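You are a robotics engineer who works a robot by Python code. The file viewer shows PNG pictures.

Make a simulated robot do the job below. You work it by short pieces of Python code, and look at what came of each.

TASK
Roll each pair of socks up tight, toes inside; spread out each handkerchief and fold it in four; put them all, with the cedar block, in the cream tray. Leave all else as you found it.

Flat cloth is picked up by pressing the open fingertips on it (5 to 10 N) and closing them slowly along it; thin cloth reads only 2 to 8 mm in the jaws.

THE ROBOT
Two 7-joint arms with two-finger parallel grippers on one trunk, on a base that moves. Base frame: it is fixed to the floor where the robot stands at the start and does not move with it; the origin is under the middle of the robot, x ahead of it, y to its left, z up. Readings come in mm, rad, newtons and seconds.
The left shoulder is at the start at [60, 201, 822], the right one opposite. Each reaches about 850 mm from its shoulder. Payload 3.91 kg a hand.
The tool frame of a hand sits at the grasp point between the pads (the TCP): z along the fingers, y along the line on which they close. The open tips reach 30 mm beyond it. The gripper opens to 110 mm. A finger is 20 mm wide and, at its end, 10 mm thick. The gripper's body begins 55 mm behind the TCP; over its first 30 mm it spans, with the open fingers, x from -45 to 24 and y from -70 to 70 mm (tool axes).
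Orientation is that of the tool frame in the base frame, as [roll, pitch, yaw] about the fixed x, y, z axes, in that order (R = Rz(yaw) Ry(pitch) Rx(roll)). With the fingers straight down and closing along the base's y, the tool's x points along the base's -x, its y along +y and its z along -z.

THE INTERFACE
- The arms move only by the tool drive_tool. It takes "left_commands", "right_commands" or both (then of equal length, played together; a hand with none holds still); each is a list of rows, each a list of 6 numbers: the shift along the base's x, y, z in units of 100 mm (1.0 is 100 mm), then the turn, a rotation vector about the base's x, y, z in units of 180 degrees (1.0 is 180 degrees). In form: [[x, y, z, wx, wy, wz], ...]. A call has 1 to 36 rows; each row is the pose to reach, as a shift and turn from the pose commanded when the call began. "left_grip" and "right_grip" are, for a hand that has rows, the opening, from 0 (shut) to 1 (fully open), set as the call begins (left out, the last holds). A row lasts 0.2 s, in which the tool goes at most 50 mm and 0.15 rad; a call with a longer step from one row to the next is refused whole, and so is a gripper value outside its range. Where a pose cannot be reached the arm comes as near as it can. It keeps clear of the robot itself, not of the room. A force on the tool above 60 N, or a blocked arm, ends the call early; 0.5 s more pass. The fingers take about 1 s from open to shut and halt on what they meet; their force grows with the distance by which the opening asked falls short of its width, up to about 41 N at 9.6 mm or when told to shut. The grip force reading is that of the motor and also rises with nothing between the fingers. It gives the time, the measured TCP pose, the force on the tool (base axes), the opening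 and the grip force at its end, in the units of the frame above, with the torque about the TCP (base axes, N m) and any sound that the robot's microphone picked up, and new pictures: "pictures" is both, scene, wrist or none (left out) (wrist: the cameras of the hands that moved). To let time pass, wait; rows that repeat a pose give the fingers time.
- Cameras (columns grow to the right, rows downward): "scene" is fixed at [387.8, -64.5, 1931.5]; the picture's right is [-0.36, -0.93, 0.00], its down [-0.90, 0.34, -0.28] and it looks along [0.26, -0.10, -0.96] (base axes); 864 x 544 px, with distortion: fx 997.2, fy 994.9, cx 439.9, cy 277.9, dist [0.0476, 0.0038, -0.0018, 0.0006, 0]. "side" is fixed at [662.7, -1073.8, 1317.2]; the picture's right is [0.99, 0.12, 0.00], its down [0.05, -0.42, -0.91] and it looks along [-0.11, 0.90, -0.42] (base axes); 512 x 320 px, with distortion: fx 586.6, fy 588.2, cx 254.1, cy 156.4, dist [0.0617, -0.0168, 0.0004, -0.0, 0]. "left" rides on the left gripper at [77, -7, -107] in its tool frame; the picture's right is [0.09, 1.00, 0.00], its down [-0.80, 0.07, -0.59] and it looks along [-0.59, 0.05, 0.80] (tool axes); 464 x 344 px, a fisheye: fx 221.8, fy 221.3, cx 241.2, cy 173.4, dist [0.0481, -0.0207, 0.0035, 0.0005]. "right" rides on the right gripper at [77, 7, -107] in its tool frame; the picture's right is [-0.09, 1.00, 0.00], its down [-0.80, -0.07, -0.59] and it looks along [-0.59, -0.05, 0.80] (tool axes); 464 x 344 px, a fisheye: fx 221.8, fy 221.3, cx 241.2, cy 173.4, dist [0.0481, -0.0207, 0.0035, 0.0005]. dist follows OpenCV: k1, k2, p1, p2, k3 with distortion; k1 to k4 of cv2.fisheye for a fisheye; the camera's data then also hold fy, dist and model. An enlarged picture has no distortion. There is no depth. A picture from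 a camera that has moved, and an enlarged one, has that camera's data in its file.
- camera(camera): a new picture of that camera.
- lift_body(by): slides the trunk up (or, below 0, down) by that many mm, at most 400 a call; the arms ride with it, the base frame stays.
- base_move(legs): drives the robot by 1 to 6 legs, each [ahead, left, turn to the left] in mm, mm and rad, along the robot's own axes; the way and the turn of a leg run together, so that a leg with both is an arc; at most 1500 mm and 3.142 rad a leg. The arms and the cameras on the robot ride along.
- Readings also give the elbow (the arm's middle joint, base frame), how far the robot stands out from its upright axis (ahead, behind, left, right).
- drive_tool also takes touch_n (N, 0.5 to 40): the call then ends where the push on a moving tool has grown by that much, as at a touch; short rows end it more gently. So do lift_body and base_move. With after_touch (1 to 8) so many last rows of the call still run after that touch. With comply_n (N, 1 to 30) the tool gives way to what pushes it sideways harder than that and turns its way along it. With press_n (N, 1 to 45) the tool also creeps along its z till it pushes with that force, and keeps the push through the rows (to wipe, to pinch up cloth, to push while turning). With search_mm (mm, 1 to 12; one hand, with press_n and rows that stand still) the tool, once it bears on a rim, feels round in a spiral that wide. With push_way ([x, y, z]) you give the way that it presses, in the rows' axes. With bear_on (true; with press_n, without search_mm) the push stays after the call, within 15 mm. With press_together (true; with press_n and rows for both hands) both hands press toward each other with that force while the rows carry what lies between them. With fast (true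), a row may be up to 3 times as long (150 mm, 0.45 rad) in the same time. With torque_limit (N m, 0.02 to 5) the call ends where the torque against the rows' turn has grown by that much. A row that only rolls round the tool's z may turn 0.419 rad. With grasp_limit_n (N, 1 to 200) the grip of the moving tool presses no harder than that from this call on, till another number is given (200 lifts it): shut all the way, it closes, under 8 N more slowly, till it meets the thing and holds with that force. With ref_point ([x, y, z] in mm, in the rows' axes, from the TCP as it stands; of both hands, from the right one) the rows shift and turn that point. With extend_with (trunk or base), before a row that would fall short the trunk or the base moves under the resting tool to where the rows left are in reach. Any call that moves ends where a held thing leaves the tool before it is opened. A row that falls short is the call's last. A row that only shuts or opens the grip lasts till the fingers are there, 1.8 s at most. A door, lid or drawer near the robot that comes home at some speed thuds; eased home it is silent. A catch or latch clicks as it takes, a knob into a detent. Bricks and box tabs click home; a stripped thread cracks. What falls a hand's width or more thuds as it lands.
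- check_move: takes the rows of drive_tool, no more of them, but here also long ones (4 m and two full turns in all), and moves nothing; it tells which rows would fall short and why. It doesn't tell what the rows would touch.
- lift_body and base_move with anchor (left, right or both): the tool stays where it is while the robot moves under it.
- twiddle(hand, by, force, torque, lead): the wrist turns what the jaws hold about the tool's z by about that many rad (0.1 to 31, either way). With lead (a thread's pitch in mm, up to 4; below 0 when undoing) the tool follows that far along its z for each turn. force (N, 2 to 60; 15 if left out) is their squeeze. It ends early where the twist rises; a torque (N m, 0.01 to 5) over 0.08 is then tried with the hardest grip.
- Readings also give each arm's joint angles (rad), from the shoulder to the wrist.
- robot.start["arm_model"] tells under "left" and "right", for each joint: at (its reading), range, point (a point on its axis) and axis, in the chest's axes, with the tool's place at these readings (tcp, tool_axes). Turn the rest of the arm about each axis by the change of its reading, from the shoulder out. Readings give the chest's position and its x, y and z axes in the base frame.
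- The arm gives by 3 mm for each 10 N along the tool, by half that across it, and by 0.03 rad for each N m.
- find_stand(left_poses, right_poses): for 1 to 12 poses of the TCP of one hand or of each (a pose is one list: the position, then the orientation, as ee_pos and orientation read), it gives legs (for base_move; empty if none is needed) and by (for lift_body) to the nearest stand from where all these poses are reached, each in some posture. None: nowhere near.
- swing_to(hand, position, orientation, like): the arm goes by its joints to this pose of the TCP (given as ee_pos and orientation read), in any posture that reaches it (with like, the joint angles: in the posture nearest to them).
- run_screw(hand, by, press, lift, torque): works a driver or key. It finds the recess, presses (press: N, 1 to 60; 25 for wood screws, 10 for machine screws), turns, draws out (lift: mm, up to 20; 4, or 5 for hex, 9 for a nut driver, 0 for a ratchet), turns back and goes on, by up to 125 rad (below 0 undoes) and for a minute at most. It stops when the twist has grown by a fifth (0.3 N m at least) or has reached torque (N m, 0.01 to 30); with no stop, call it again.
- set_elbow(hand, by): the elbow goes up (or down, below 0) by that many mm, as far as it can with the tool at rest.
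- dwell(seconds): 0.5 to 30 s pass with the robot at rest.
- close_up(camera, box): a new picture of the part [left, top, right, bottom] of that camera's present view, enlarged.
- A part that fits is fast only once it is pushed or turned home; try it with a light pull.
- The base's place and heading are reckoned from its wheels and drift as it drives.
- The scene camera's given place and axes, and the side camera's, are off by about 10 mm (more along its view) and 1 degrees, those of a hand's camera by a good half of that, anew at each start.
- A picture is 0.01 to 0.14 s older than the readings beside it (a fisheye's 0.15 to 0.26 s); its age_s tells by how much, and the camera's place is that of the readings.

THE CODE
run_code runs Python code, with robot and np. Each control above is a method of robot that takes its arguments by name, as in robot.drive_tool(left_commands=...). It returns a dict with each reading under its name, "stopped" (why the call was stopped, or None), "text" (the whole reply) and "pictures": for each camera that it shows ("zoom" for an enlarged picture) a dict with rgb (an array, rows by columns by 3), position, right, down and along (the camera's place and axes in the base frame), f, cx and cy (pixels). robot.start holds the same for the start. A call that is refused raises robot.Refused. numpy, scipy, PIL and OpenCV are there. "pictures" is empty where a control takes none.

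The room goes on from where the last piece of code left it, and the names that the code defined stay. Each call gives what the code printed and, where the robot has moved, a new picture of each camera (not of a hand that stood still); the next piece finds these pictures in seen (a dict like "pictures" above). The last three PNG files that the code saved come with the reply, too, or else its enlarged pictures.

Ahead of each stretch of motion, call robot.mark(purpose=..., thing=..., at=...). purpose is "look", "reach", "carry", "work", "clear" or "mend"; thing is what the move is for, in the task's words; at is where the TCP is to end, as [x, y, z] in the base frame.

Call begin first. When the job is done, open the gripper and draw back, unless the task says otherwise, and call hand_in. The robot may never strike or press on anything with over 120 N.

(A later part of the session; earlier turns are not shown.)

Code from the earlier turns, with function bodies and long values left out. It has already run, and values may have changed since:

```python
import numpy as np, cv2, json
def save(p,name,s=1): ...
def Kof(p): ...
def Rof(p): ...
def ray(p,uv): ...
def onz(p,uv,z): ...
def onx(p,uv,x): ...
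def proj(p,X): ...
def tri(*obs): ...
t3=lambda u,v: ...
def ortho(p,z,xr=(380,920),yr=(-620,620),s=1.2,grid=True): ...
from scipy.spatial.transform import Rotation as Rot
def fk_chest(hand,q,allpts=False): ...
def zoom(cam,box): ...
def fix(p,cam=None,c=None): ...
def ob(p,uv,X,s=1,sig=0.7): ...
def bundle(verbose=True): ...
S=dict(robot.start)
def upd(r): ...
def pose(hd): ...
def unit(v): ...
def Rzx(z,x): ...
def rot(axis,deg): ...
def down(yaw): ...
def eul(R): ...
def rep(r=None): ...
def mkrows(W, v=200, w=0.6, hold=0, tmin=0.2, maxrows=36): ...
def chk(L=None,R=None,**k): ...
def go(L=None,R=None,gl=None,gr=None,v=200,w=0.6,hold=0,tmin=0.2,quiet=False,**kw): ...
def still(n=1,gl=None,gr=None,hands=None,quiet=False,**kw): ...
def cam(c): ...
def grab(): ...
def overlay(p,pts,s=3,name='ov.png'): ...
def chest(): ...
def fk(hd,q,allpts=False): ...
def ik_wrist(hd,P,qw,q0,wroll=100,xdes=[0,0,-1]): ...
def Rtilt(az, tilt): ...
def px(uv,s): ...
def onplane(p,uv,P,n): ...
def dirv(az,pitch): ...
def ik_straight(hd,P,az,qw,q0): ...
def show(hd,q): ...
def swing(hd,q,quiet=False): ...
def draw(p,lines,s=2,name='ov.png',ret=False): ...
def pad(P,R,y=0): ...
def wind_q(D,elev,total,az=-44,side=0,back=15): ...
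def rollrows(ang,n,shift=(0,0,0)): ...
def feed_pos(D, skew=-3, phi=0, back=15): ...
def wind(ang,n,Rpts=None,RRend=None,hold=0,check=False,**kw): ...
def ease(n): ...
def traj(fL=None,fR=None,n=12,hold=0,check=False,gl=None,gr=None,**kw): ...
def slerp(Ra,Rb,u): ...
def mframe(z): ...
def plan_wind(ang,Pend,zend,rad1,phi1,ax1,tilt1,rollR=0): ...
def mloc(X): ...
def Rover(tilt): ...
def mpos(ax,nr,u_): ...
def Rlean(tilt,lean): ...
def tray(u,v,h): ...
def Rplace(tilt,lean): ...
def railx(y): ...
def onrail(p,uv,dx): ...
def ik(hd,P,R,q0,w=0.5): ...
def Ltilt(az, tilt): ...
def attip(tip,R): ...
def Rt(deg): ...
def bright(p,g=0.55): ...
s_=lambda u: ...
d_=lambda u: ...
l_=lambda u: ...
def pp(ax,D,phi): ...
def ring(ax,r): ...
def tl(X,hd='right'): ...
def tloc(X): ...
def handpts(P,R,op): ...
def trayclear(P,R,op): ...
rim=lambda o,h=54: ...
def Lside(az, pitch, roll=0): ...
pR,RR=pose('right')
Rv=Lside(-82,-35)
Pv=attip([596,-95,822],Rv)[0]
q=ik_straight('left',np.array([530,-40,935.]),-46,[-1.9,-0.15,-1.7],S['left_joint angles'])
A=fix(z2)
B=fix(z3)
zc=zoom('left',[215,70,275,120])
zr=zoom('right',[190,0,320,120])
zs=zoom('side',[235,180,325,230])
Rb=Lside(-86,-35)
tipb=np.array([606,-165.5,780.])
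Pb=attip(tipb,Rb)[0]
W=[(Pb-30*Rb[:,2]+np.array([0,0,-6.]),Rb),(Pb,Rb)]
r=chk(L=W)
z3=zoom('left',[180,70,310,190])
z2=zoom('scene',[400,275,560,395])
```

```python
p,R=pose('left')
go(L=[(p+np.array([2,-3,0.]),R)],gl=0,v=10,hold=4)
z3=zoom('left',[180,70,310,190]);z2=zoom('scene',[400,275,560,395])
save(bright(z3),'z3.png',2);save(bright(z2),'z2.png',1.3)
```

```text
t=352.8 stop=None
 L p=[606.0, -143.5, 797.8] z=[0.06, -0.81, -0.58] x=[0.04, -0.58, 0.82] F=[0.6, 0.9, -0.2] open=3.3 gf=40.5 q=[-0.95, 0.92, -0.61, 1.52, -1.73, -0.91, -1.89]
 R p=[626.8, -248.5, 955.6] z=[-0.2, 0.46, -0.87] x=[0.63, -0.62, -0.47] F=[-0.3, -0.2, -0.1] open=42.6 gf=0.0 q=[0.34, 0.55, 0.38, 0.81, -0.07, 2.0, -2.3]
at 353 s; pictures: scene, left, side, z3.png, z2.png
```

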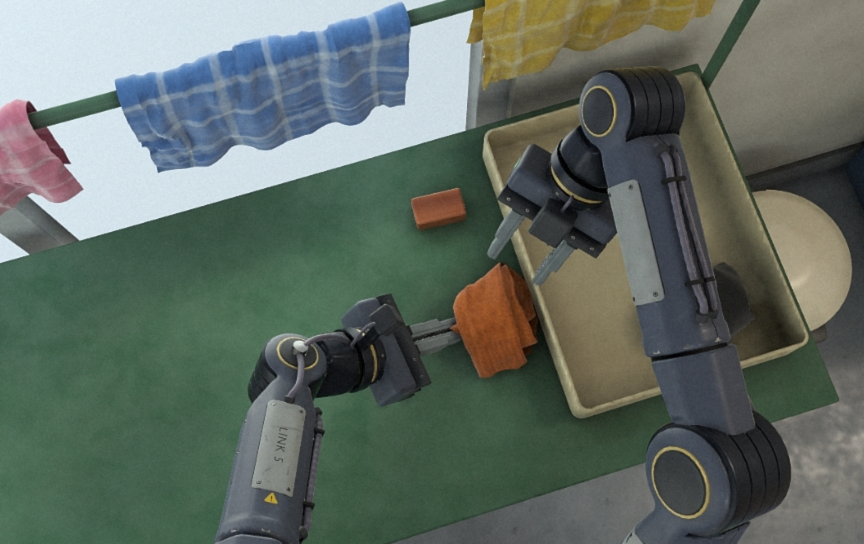

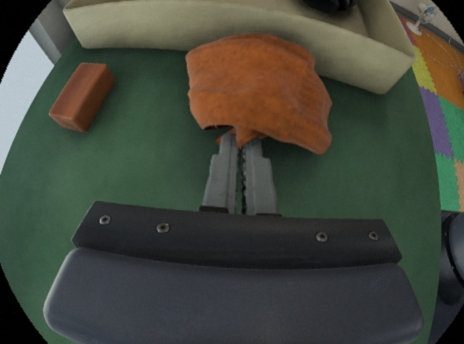

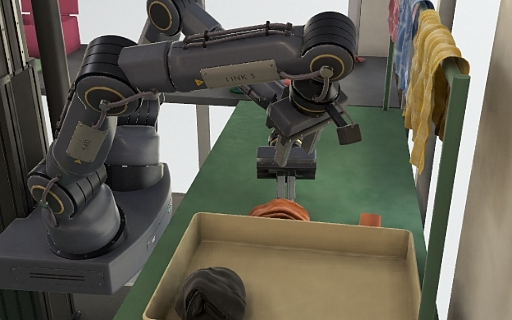

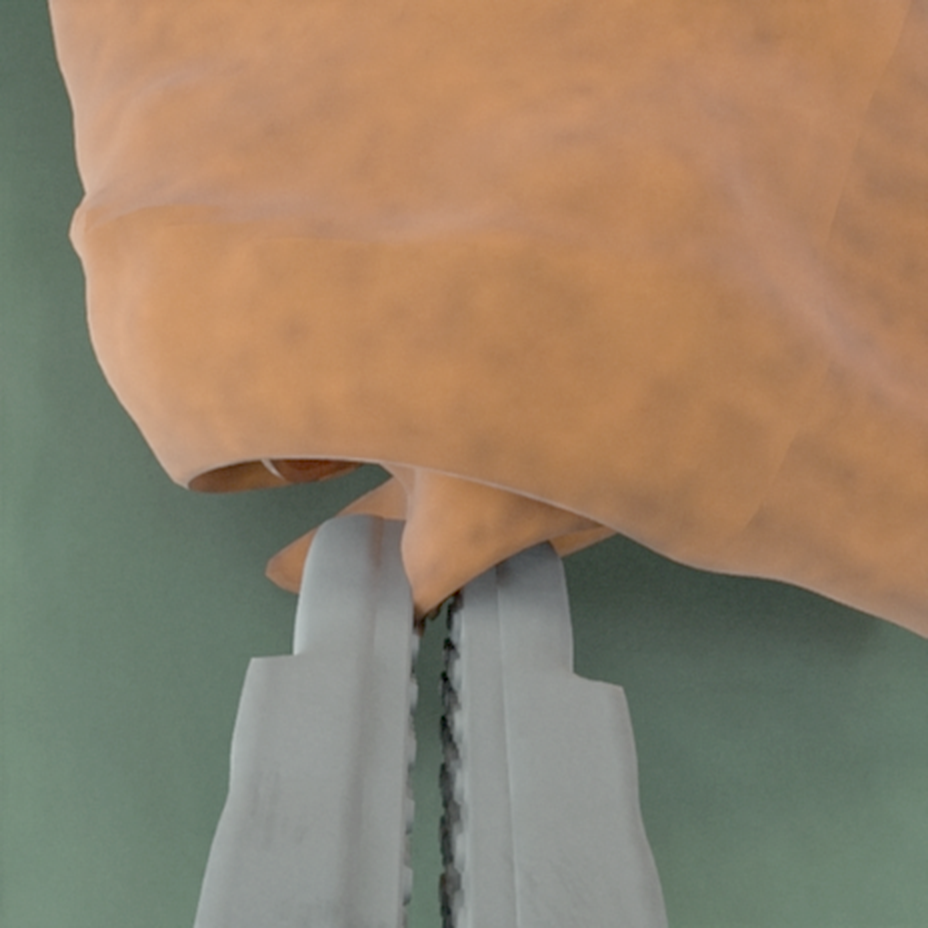

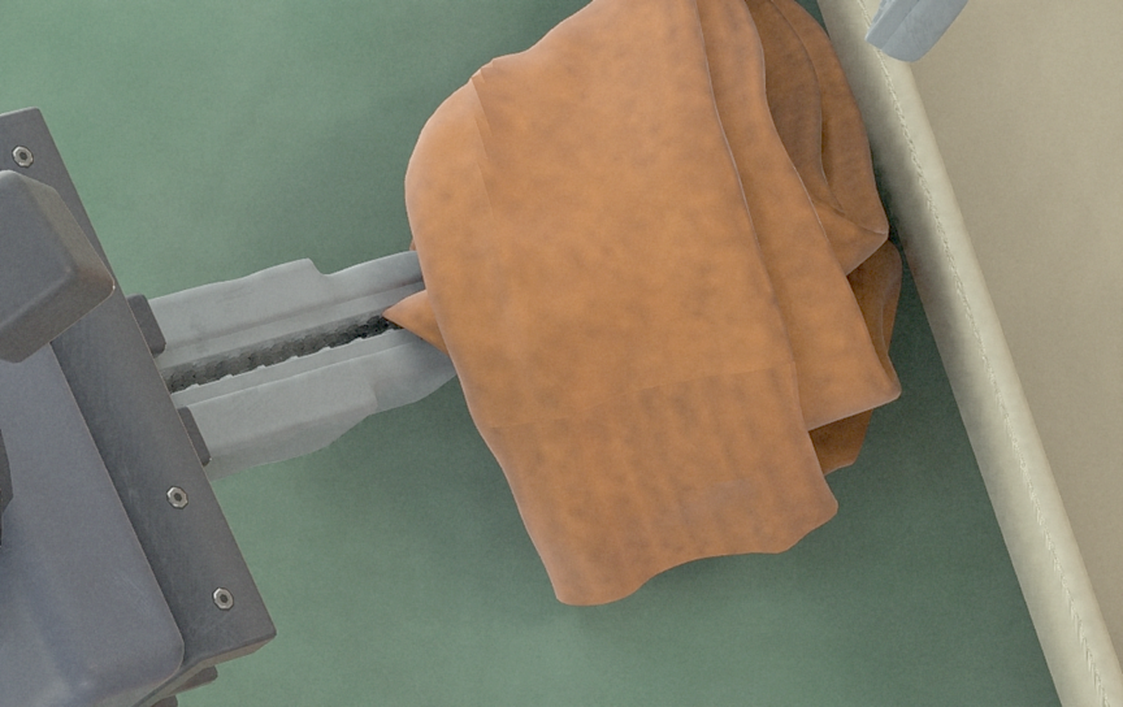

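```python
p,R=pose('left')
W=[(p+np.array([-3,45,8.]),R),(p+np.array([-10,75,60.]),R)]
robot.mark(purpose='mend',thing='orange socks (lift by the toes to roll them anew)',at=[float(x) for x in W[-1][0]])
go(L=W,v=80)
z3=zoom('left',[130,20,360,210]);z2=zoom('scene',[350,270,560,420]);z1=zoom('side',[220,110,340,220])
save(bright(z3),'z3.png',2);save(bright(z2),'z2.png',1.3);save(bright(z1),'z1.png',2)
```

```text
t=354.8 stop=None
 L p=[595.2, -68.6, 858.2] z=[0.06, -0.81, -0.58] x=[0.04, -0.58, 0.82] F=[0.7, 0.7, -0.2] open=3.3 gf=40.6 q=[-0.97, 0.7, -0.73, 1.63, -1.89, -1.02, -1.83]
 R p=[626.9, -248.5, 955.6] z=[-0.2, 0.46, -0.87] x=[0.63, -0.62, -0.47] F=[-0.3, -0.1, 0.0] open=42.6 gf=0.1 q=[0.34, 0.55, 0.38, 0.81, -0.07, 2.01, -2.3]
at 356 s; pictures: scene, left, side, z3.png, z2.png, z1.png
```

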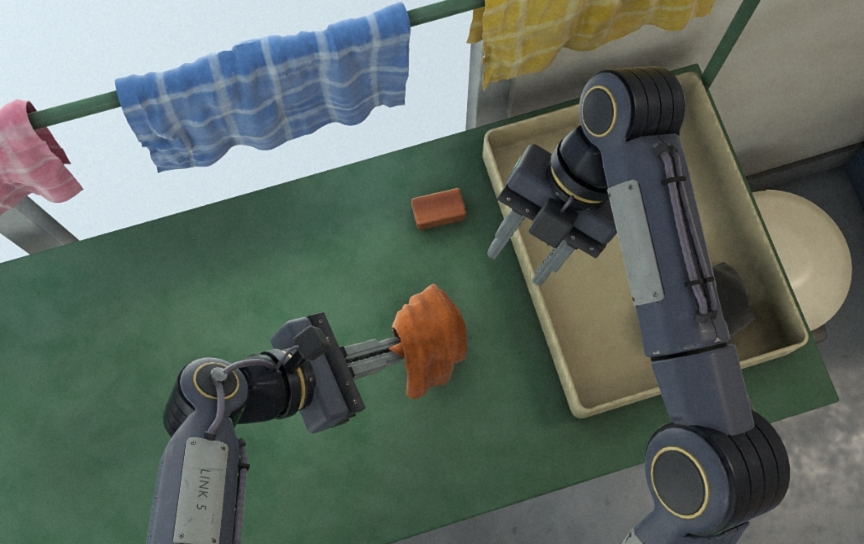

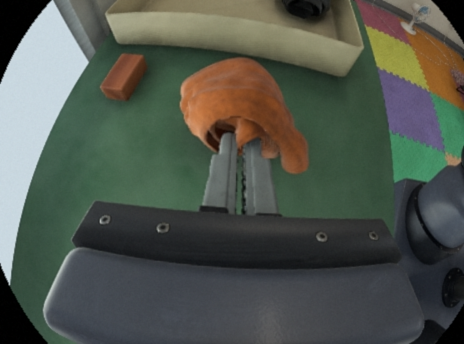

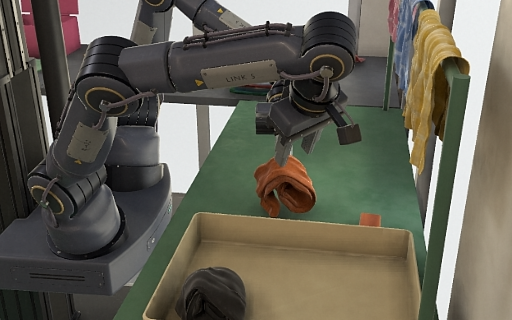

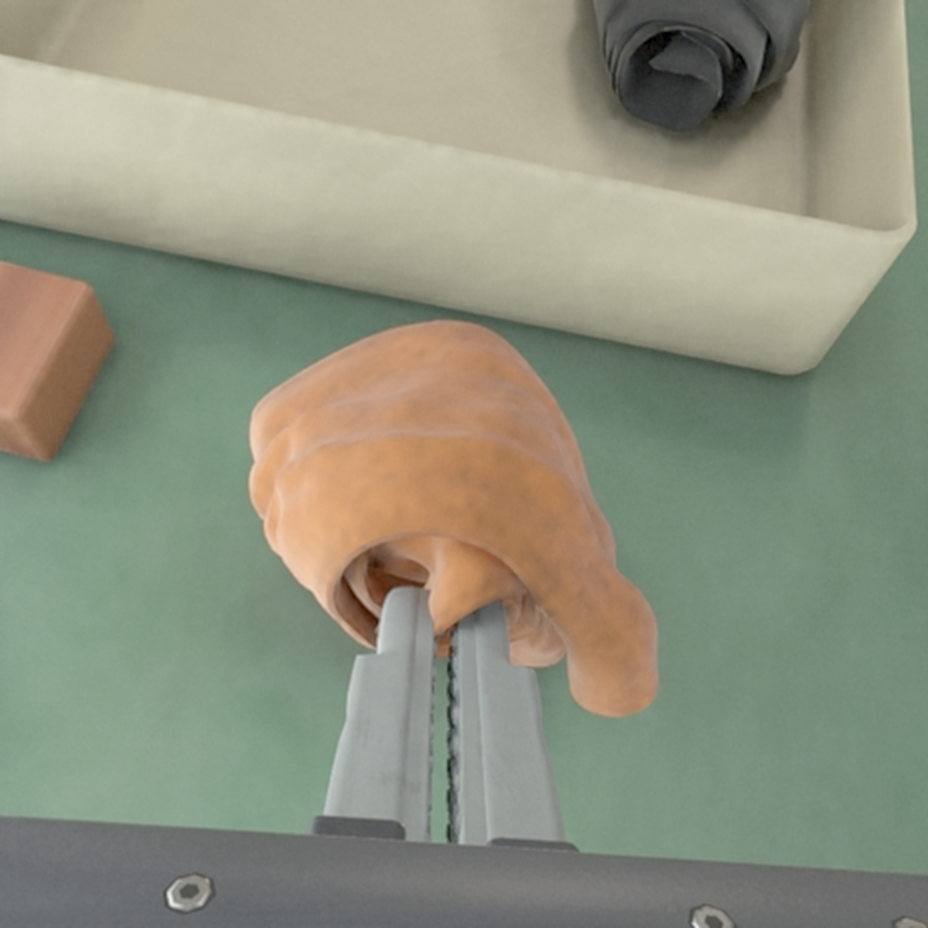

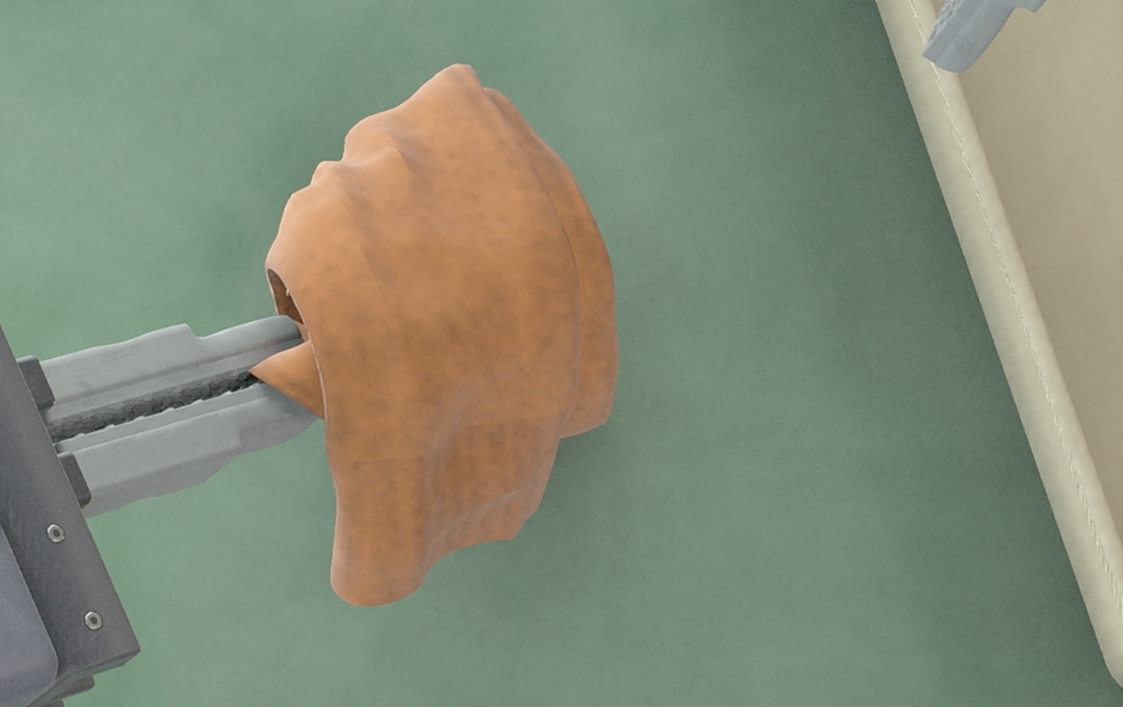

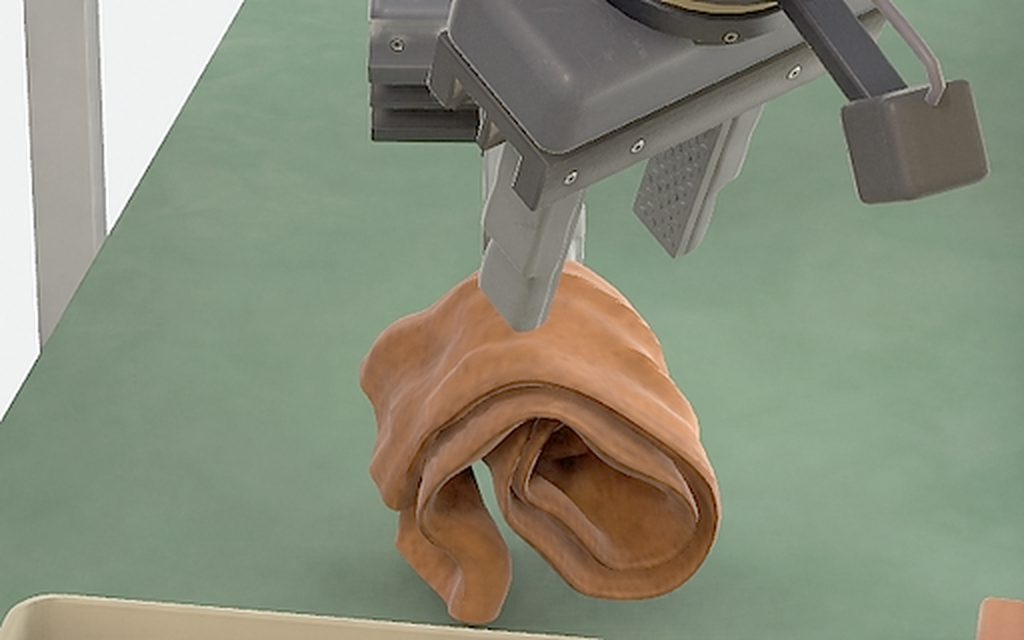

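```python
p,R=pose('left')
R1=Rtilt(-30,3)
W=[(np.array([600,-65,900.]),slerp(R,R1,.7)),(np.array([605,-50,975.]),R1)]
q,e=ik('left',W[-1][0],R1,S['left_joint angles']);show('left',q);print(e)
r=chk(L=W)
if 'every' in r['text']: go(L=W,v=120)
z3=cam('left');z2=zoom('scene',[330,240,560,420]);z1=zoom('side',[220,70,360,220])
save(bright(z3),'z3.png',2);save(bright(z2),'z2.png',1.3);save(bright(z1),'z1.png',2)
```

```text
[-1.09, 1.02, -1.1, 0.65, -2.58, -1.86, -1.67] [605. -50. 975.] az -30 pitch -87 x [-0.5  -0.87  0.  ] elbow [ 328.   77. 1075.]
0.0020717191555377212
11 rows: every row is in reach
t=358.4 stop=None
 L p=[605.6, -50.1, 975.4] z=[0.05, -0.03, -1.0] x=[-0.5, -0.87, 0.0] F=[0.9, 0.4, -0.1] open=3.3 gf=41.4 q=[-1.09, 1.0, -1.03, 0.66, -2.63, -1.84, -1.65]
 R p=[626.8, -248.5, 955.7] z=[-0.2, 0.46, -0.87] x=[0.63, -0.62, -0.47] F=[-0.5, 0.1, -0.2] open=42.6 gf=0.1 q=[0.34, 0.55, 0.38, 0.81, -0.07, 2.0, -2.3]
at 359 s; pictures: scene, left, side, z3.png, z2.png, z1.png
```

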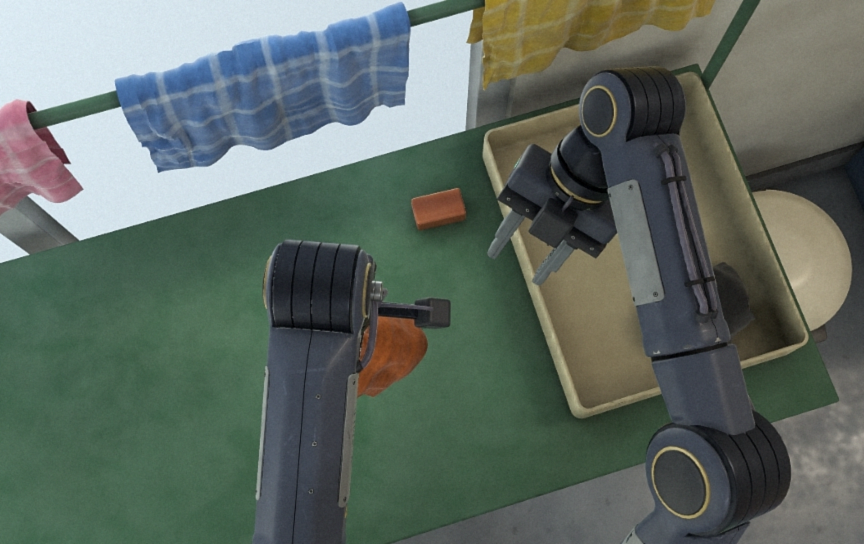

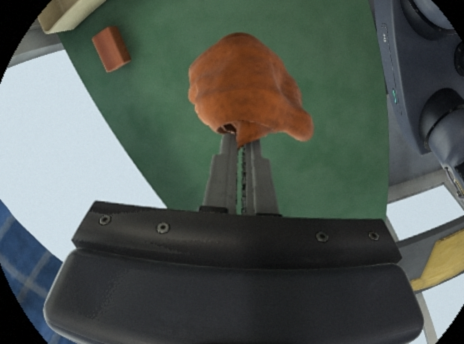

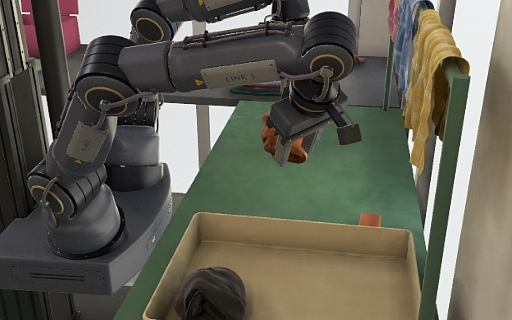

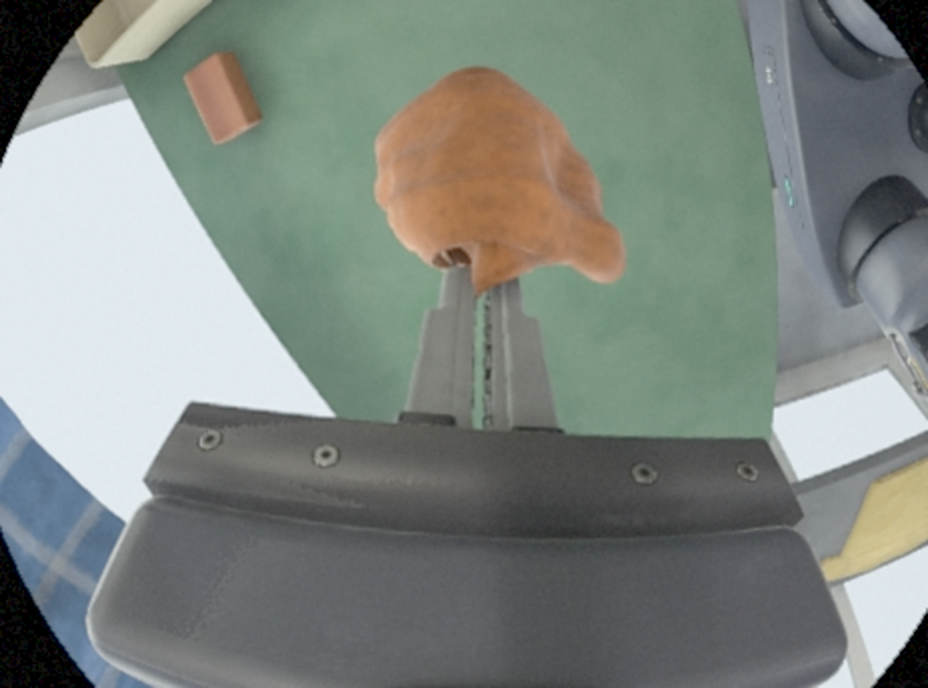

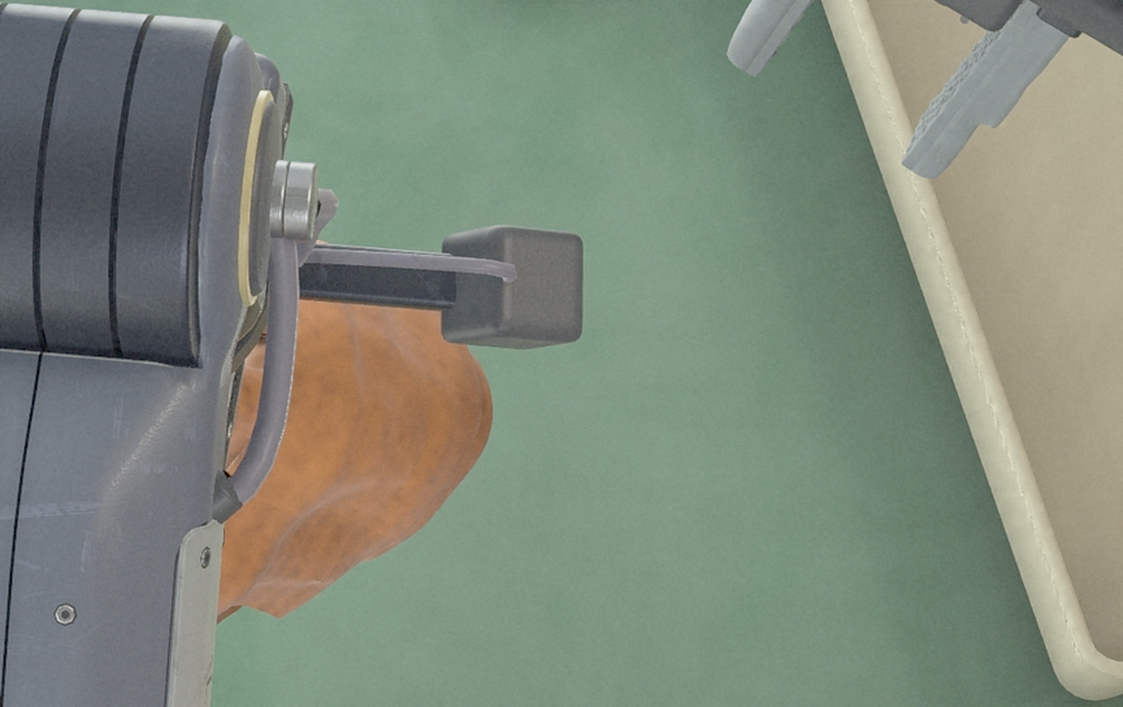

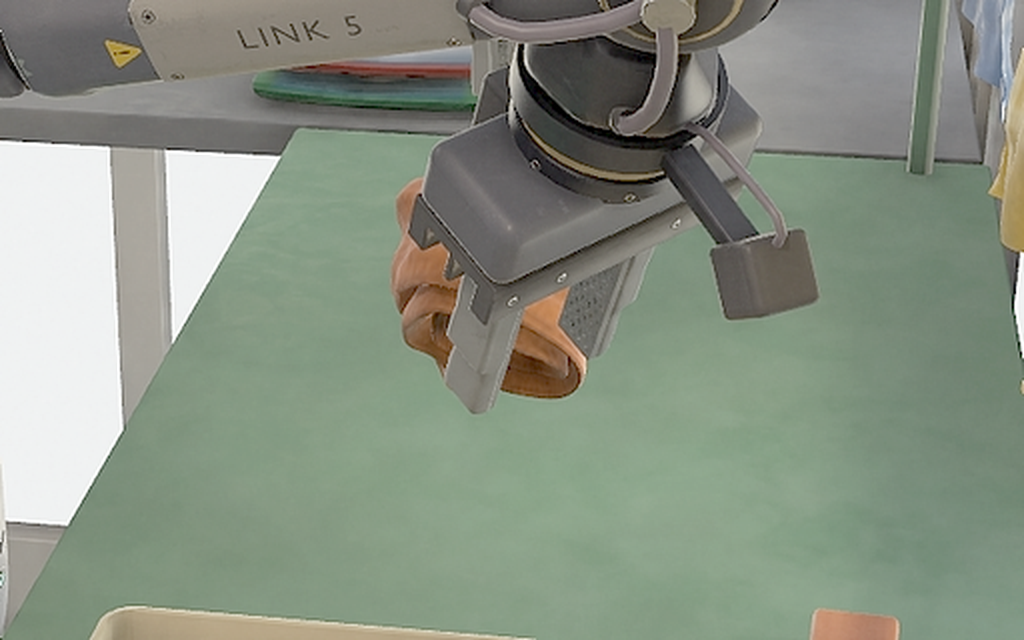

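```python
p,R=pose('left');qn=S['left_joint angles']
W=[]
for k,(P,az,tilt,yaw) in enumerate([([603,-48,985],-40,15,60),([600,-44,1005],-55,30,130),([595,-40,1030],-60,42,200)]):
    Rk=Rot.from_rotvec(np.cross([0,0,-1],dirv(az,0))*np.radians(tilt)).as_matrix()@rot([0,0,1],yaw)@Rtilt(-30,0)
    W.append((np.array(P,float),Rk));qn,e=ik('left',W[-1][0],Rk,qn);print(round(e,1),end=' ');show('left',qn)
r=chk(L=W,w=0.7)
```

```text
0.0 [-1.27, 0.95, -1.28, 0.93, -2.47, -1.61, -0.73] [603. -48. 985.] az -40 pitch -75 x [ 0.48 -0.85  0.24] elbow [ 276.   76. 1097.]
0.0 [-1.4, 0.91, -1.49, 1.16, -2.18, -1.45, 0.33] [ 600.  -44. 1005.] az -55 pitch -60 x [0.95 0.22 0.21] elbow [ 241.   79. 1107.]
0.0 [-1.46, 0.9, -1.62, 1.28, -1.95, -1.41, 1.43] [ 595.  -40. 1030.] az -60 pitch -48 x [ 0.27  0.81 -0.51] elbow [ 223.   81. 1111.]
30 rows: left hand would fall short: row 27, 28, 29, 30 (row 27: joint 5, 7 at its end (1 is at the shoulder); short by 2.0 mm and 1.623 rad; another posture of the arm reaches the last pose; with extend_with the robot looks for a place from which the rows are in reach)
at 359 s; pictures: scene, side
```

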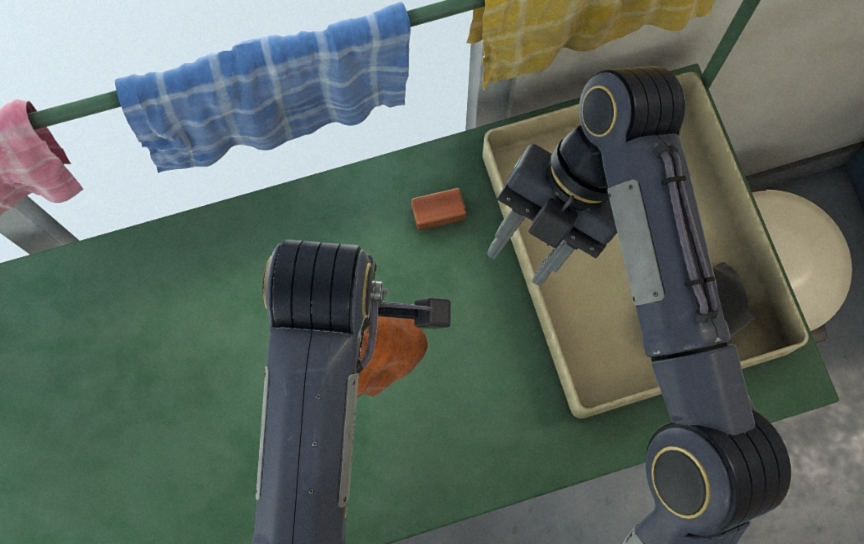

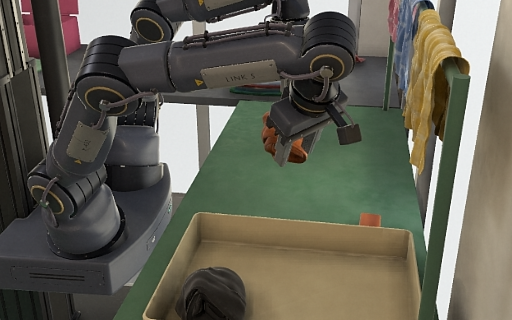

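```python
W2=W[:2]+[(np.array([597,-42,1025.]),Rot.from_rotvec(np.cross([0,0,-1],dirv(-80,0))*np.radians(40)).as_matrix()@rot([0,0,1],172)@Rtilt(-30,0))]
r=chk(L=W2,w=0.7)
if 'every' in r['text']: go(L=W2,w=0.7)
z3=cam('left');z2=zoom('scene',[300,220,560,420]);z1=zoom('side',[200,50,380,230])
save(bright(z3),'z3.png',2);save(bright(z2),'z2.png',1.3);save(bright(z1),'z1.png',2)
```

```text
27 rows: every row is in reach
t=365.1 stop=None
 L p=[597.3, -41.7, 1023.8] z=[0.11, -0.64, -0.76] x=[0.64, 0.63, -0.43] F=[0.6, 0.5, -0.2] open=3.0 gf=40.8 q=[-1.27, 0.83, -1.4, 1.14, -1.98, -1.57, 1.04]
 R p=[626.8, -248.5, 955.7] z=[-0.2, 0.46, -0.87] x=[0.63, -0.62, -0.47] F=[-0.2, -0.1, -0.1] open=42.6 gf=0.1 q=[0.34, 0.55, 0.38, 0.81, -0.07, 2.0, -2.3]
at 366 s; pictures: scene, left, side, z3.png, z2.png, z1.png
```

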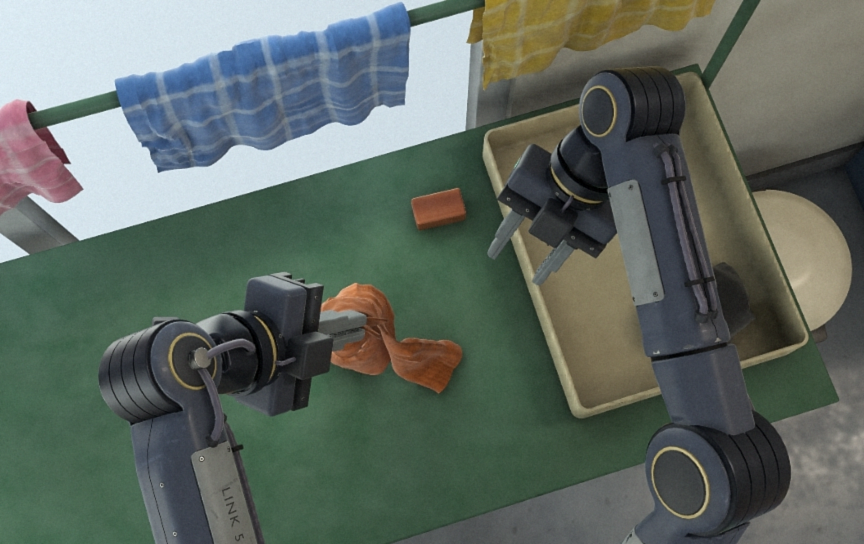

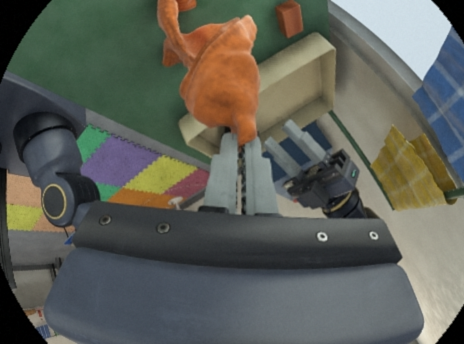

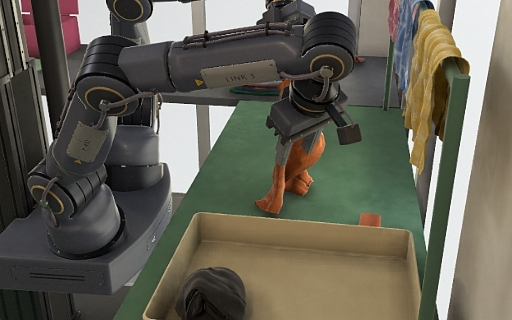

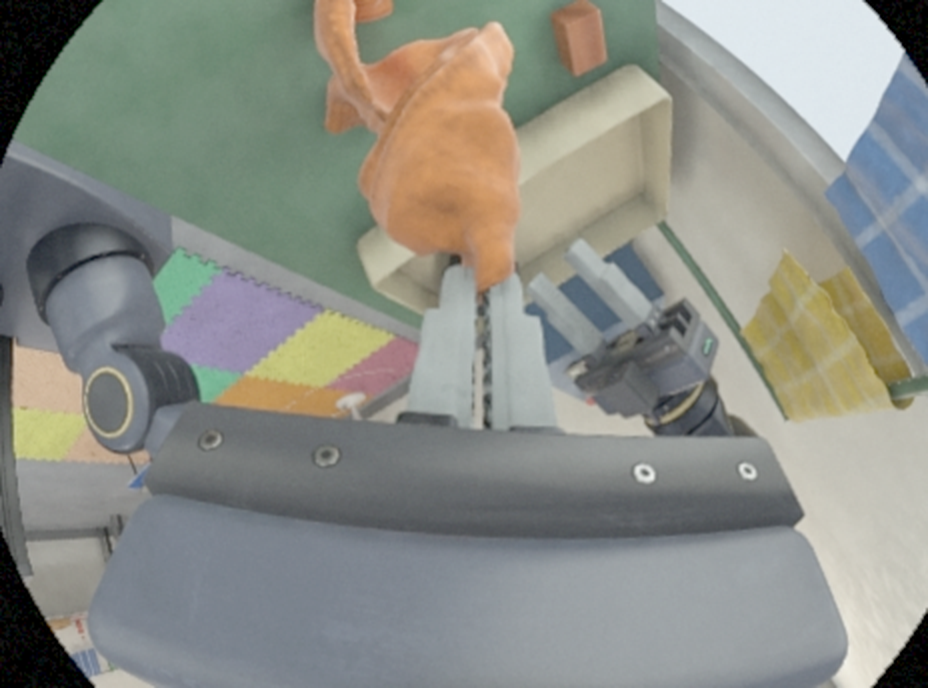

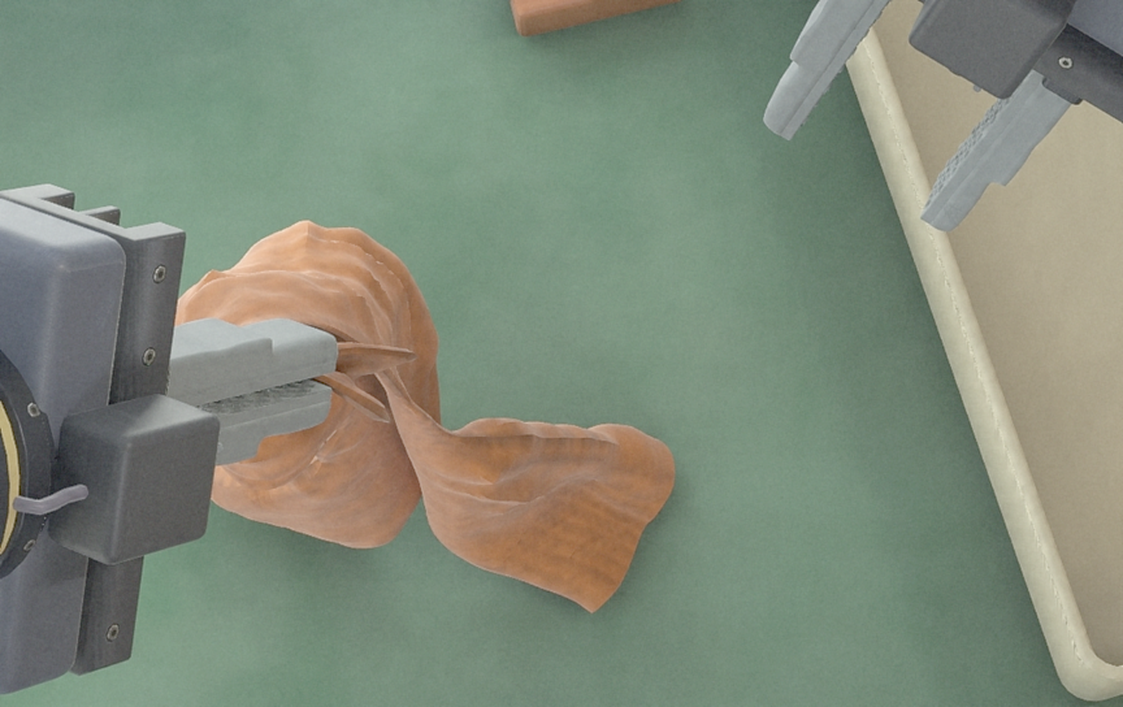

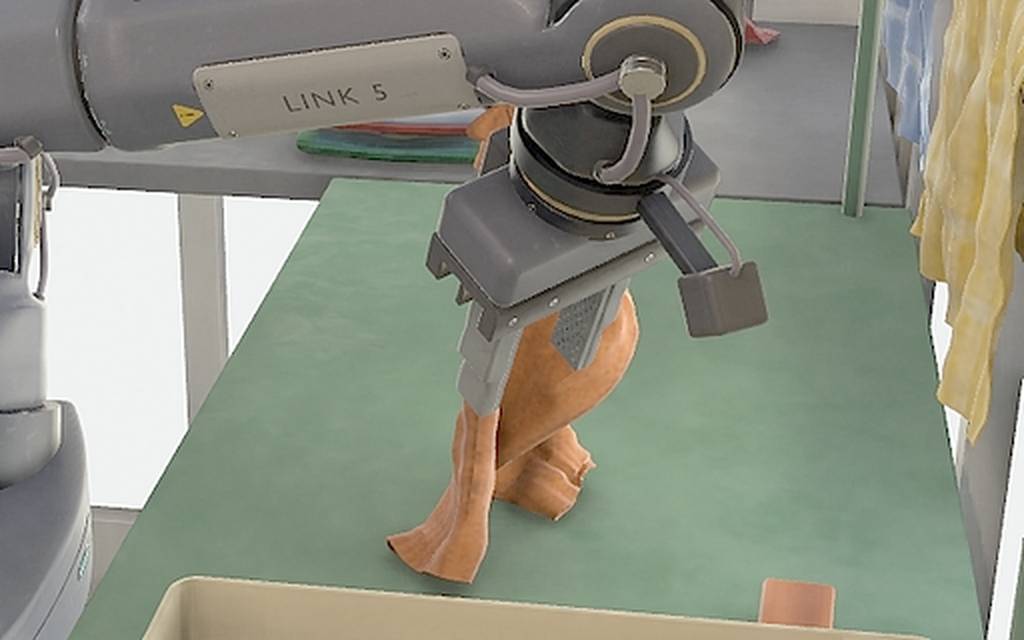

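```python
p,R=pose('left');qn=S['left_joint angles']
RLh=Lside(-68,12,-178);PLh=np.array([600,-60,1128.])
q,e=ik('left',PLh,RLh,qn);print(round(e,1),end=' ');show('left',q)
def Rside(az,pitch,roll=0): return Lside(az,pitch,roll)
RRs=Rtilt(75,72);PRs=np.array([585,-270,900.])
q,e=ik('right',PRs,RRs,S['right_joint angles']);print(round(e,1),end=' ');show('right',q)
for az in(80,95,105):
  for roll,q7 in((0,2.2),(180,-1)):
    Rr=Rside(az,-12,roll);q,e=ik('right',np.array([610,-120,850.]),Rr,[0.1,0.3,-0.5,1.6,1.2,1.5,q7]);print(round(e,1),end=' ');show('right',q)
r=chk(L=[(np.array([598,-48,1085.]),slerp(R,RLh,.35)),(PLh,RLh)])
```

```text
0.0 [-1.43, 0.62, -1.27, 1.65, -0.98, -1.12, 1.2] [ 600.  -60. 1128.] az -68 pitch 12 x [ 0.11 -0.18 -0.98] elbow [ 222.  168. 1148.]
0.0 [1.46, 0.89, 1.61, 1.47, -0.03, 1.33, -2.95] [ 585. -270.  900.] az 75 pitch -18 x [ 0.97 -0.26 -0.  ] elbow [ 224. -466.  932.]
0.0 [0.11, 0.47, -0.3, 1.73, 1.13, 1.47, 0.85] [ 610. -120.  850.] az 80 pitch -12 x [0.04 0.2  0.98] elbow [ 347. -267. 1099.]
0.0 [0.11, 0.47, -0.31, 1.73, 1.13, 1.47, -2.29] [ 610. -120.  850.] az 80 pitch -12 x [-0.04 -0.2  -0.98] elbow [ 347. -266. 1100.]
0.0 [0.15, 0.59, -0.23, 1.52, 0.98, 1.67, 0.89] [ 610. -120.  850.] az 95 pitch -12 x [-0.02  0.21  0.98] elbow [ 380. -270. 1077.]
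0.0 [0.15, 0.59, -0.24, 1.52, 0.98, 1.67, -2.25] [ 610. -120.  850.] az 95 pitch -12 x [ 0.02 -0.21 -0.98] elbow [ 381. -269. 1077.]
0.0 [0.16, 0.67, -0.18, 1.38, 0.89, 1.81, 0.91] [ 610. -120.  850.] az 105 pitch -12 x [-0.05  0.2   0.98] elbow [ 402. -269. 1060.]
0.0 [0.16, 0.67, -0.19, 1.38, 0.9, 1.81, -2.23] [ 610. -120.  850.] az 105 pitch -12 x [ 0.05 -0.2  -0.98] elbow [ 402. -268. 1060.]
13 rows: every row is in reach
at 366 s; pictures: scene, side
```

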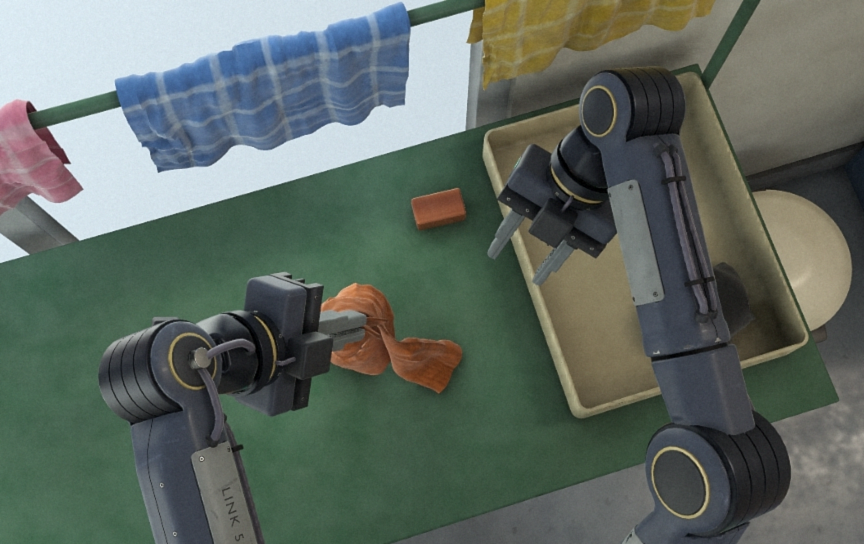

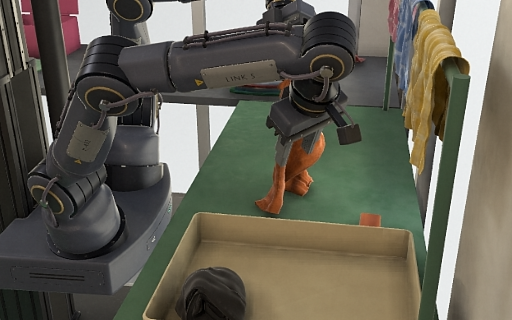

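```python
p,R=pose('left')
PLh=np.array([600,-30,1175.])
W=[(np.array([598,-40,1100.]),slerp(R,RLh,.35)),(PLh,RLh)]
RRs=Rside(80,-25,180);PRs=np.array([575,-235,935.])
r=chk(L=W,R=[(PRs,RRs)])
if 'every' in r['text']: go(L=W,R=[(PRs,RRs)],gr=70,w=0.6)
z3=cam('right');z2=zoom('scene',[260,180,560,420]);z1=zoom('side',[190,0,400,200])
save(bright(z3),'z3.png',2);save(bright(z2),'z2.png',1.3);save(bright(z1),'z1.png',2)
```

```text
Traceback (most recent call last):
  File "code126", line 5, in <module>
    r=chk(L=W,R=[(PRs,RRs)])
  File "code10", line 53, in chk
    rows=mkrows(W,**k); n=len(next(iter(rows.values())))
  File "code10", line 31, in mkrows
    d=np.array([max([tmin]+[max(np.linalg.norm(P[hd][k+1]-P[hd][k])/vs[k],(Q[hd][k+1]*Q[hd][k].inv()).magnitude()/w) for hd in W]) for k in range(K)])
                                               ~~~~~^^^^^
IndexError: index 2 is out of bounds for axis 0 with size 2
at 366 s; pictures: none, as the robot has not moved
```

```python
pR,RR=pose('right')
WR=[((pR+PRs)/2,slerp(RR,RRs,.5)),(PRs,RRs)]
r=chk(L=W,R=WR)
if 'every' in r['text']: go(L=W,R=WR,gr=70,w=0.6)
z3=cam('right');z2=zoom('scene',[260,180,560,420]);z1=zoom('side',[190,0,400,200])
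save(bright(z3),'z3.png',2);save(bright(z2),'z2.png',1.3);save(bright(z1),'z1.png',2)
```

```text
13 rows: every row is in reach
t=370.0 stop=None
 L p=[599.6, -30.4, 1175.1] z=[0.37, -0.91, 0.2] x=[0.11, -0.17, -0.98] F=[0.8, 0.8, -0.1] open=3.0 gf=41.2 q=[-1.44, 0.51, -1.3, 1.55, -1.16, -1.06, 1.34]
 R p=[576.3, -234.6, 935.3] z=[0.14, 0.9, -0.4] x=[-0.08, -0.4, -0.91] F=[-0.8, -0.3, -0.7] open=69.6 gf=0.0 q=[0.74, 0.28, 0.32, 1.45, 0.7, 1.62, -1.89]
at 371 s; pictures: scene, right, left, side, z3.png, z2.png, z1.png
```

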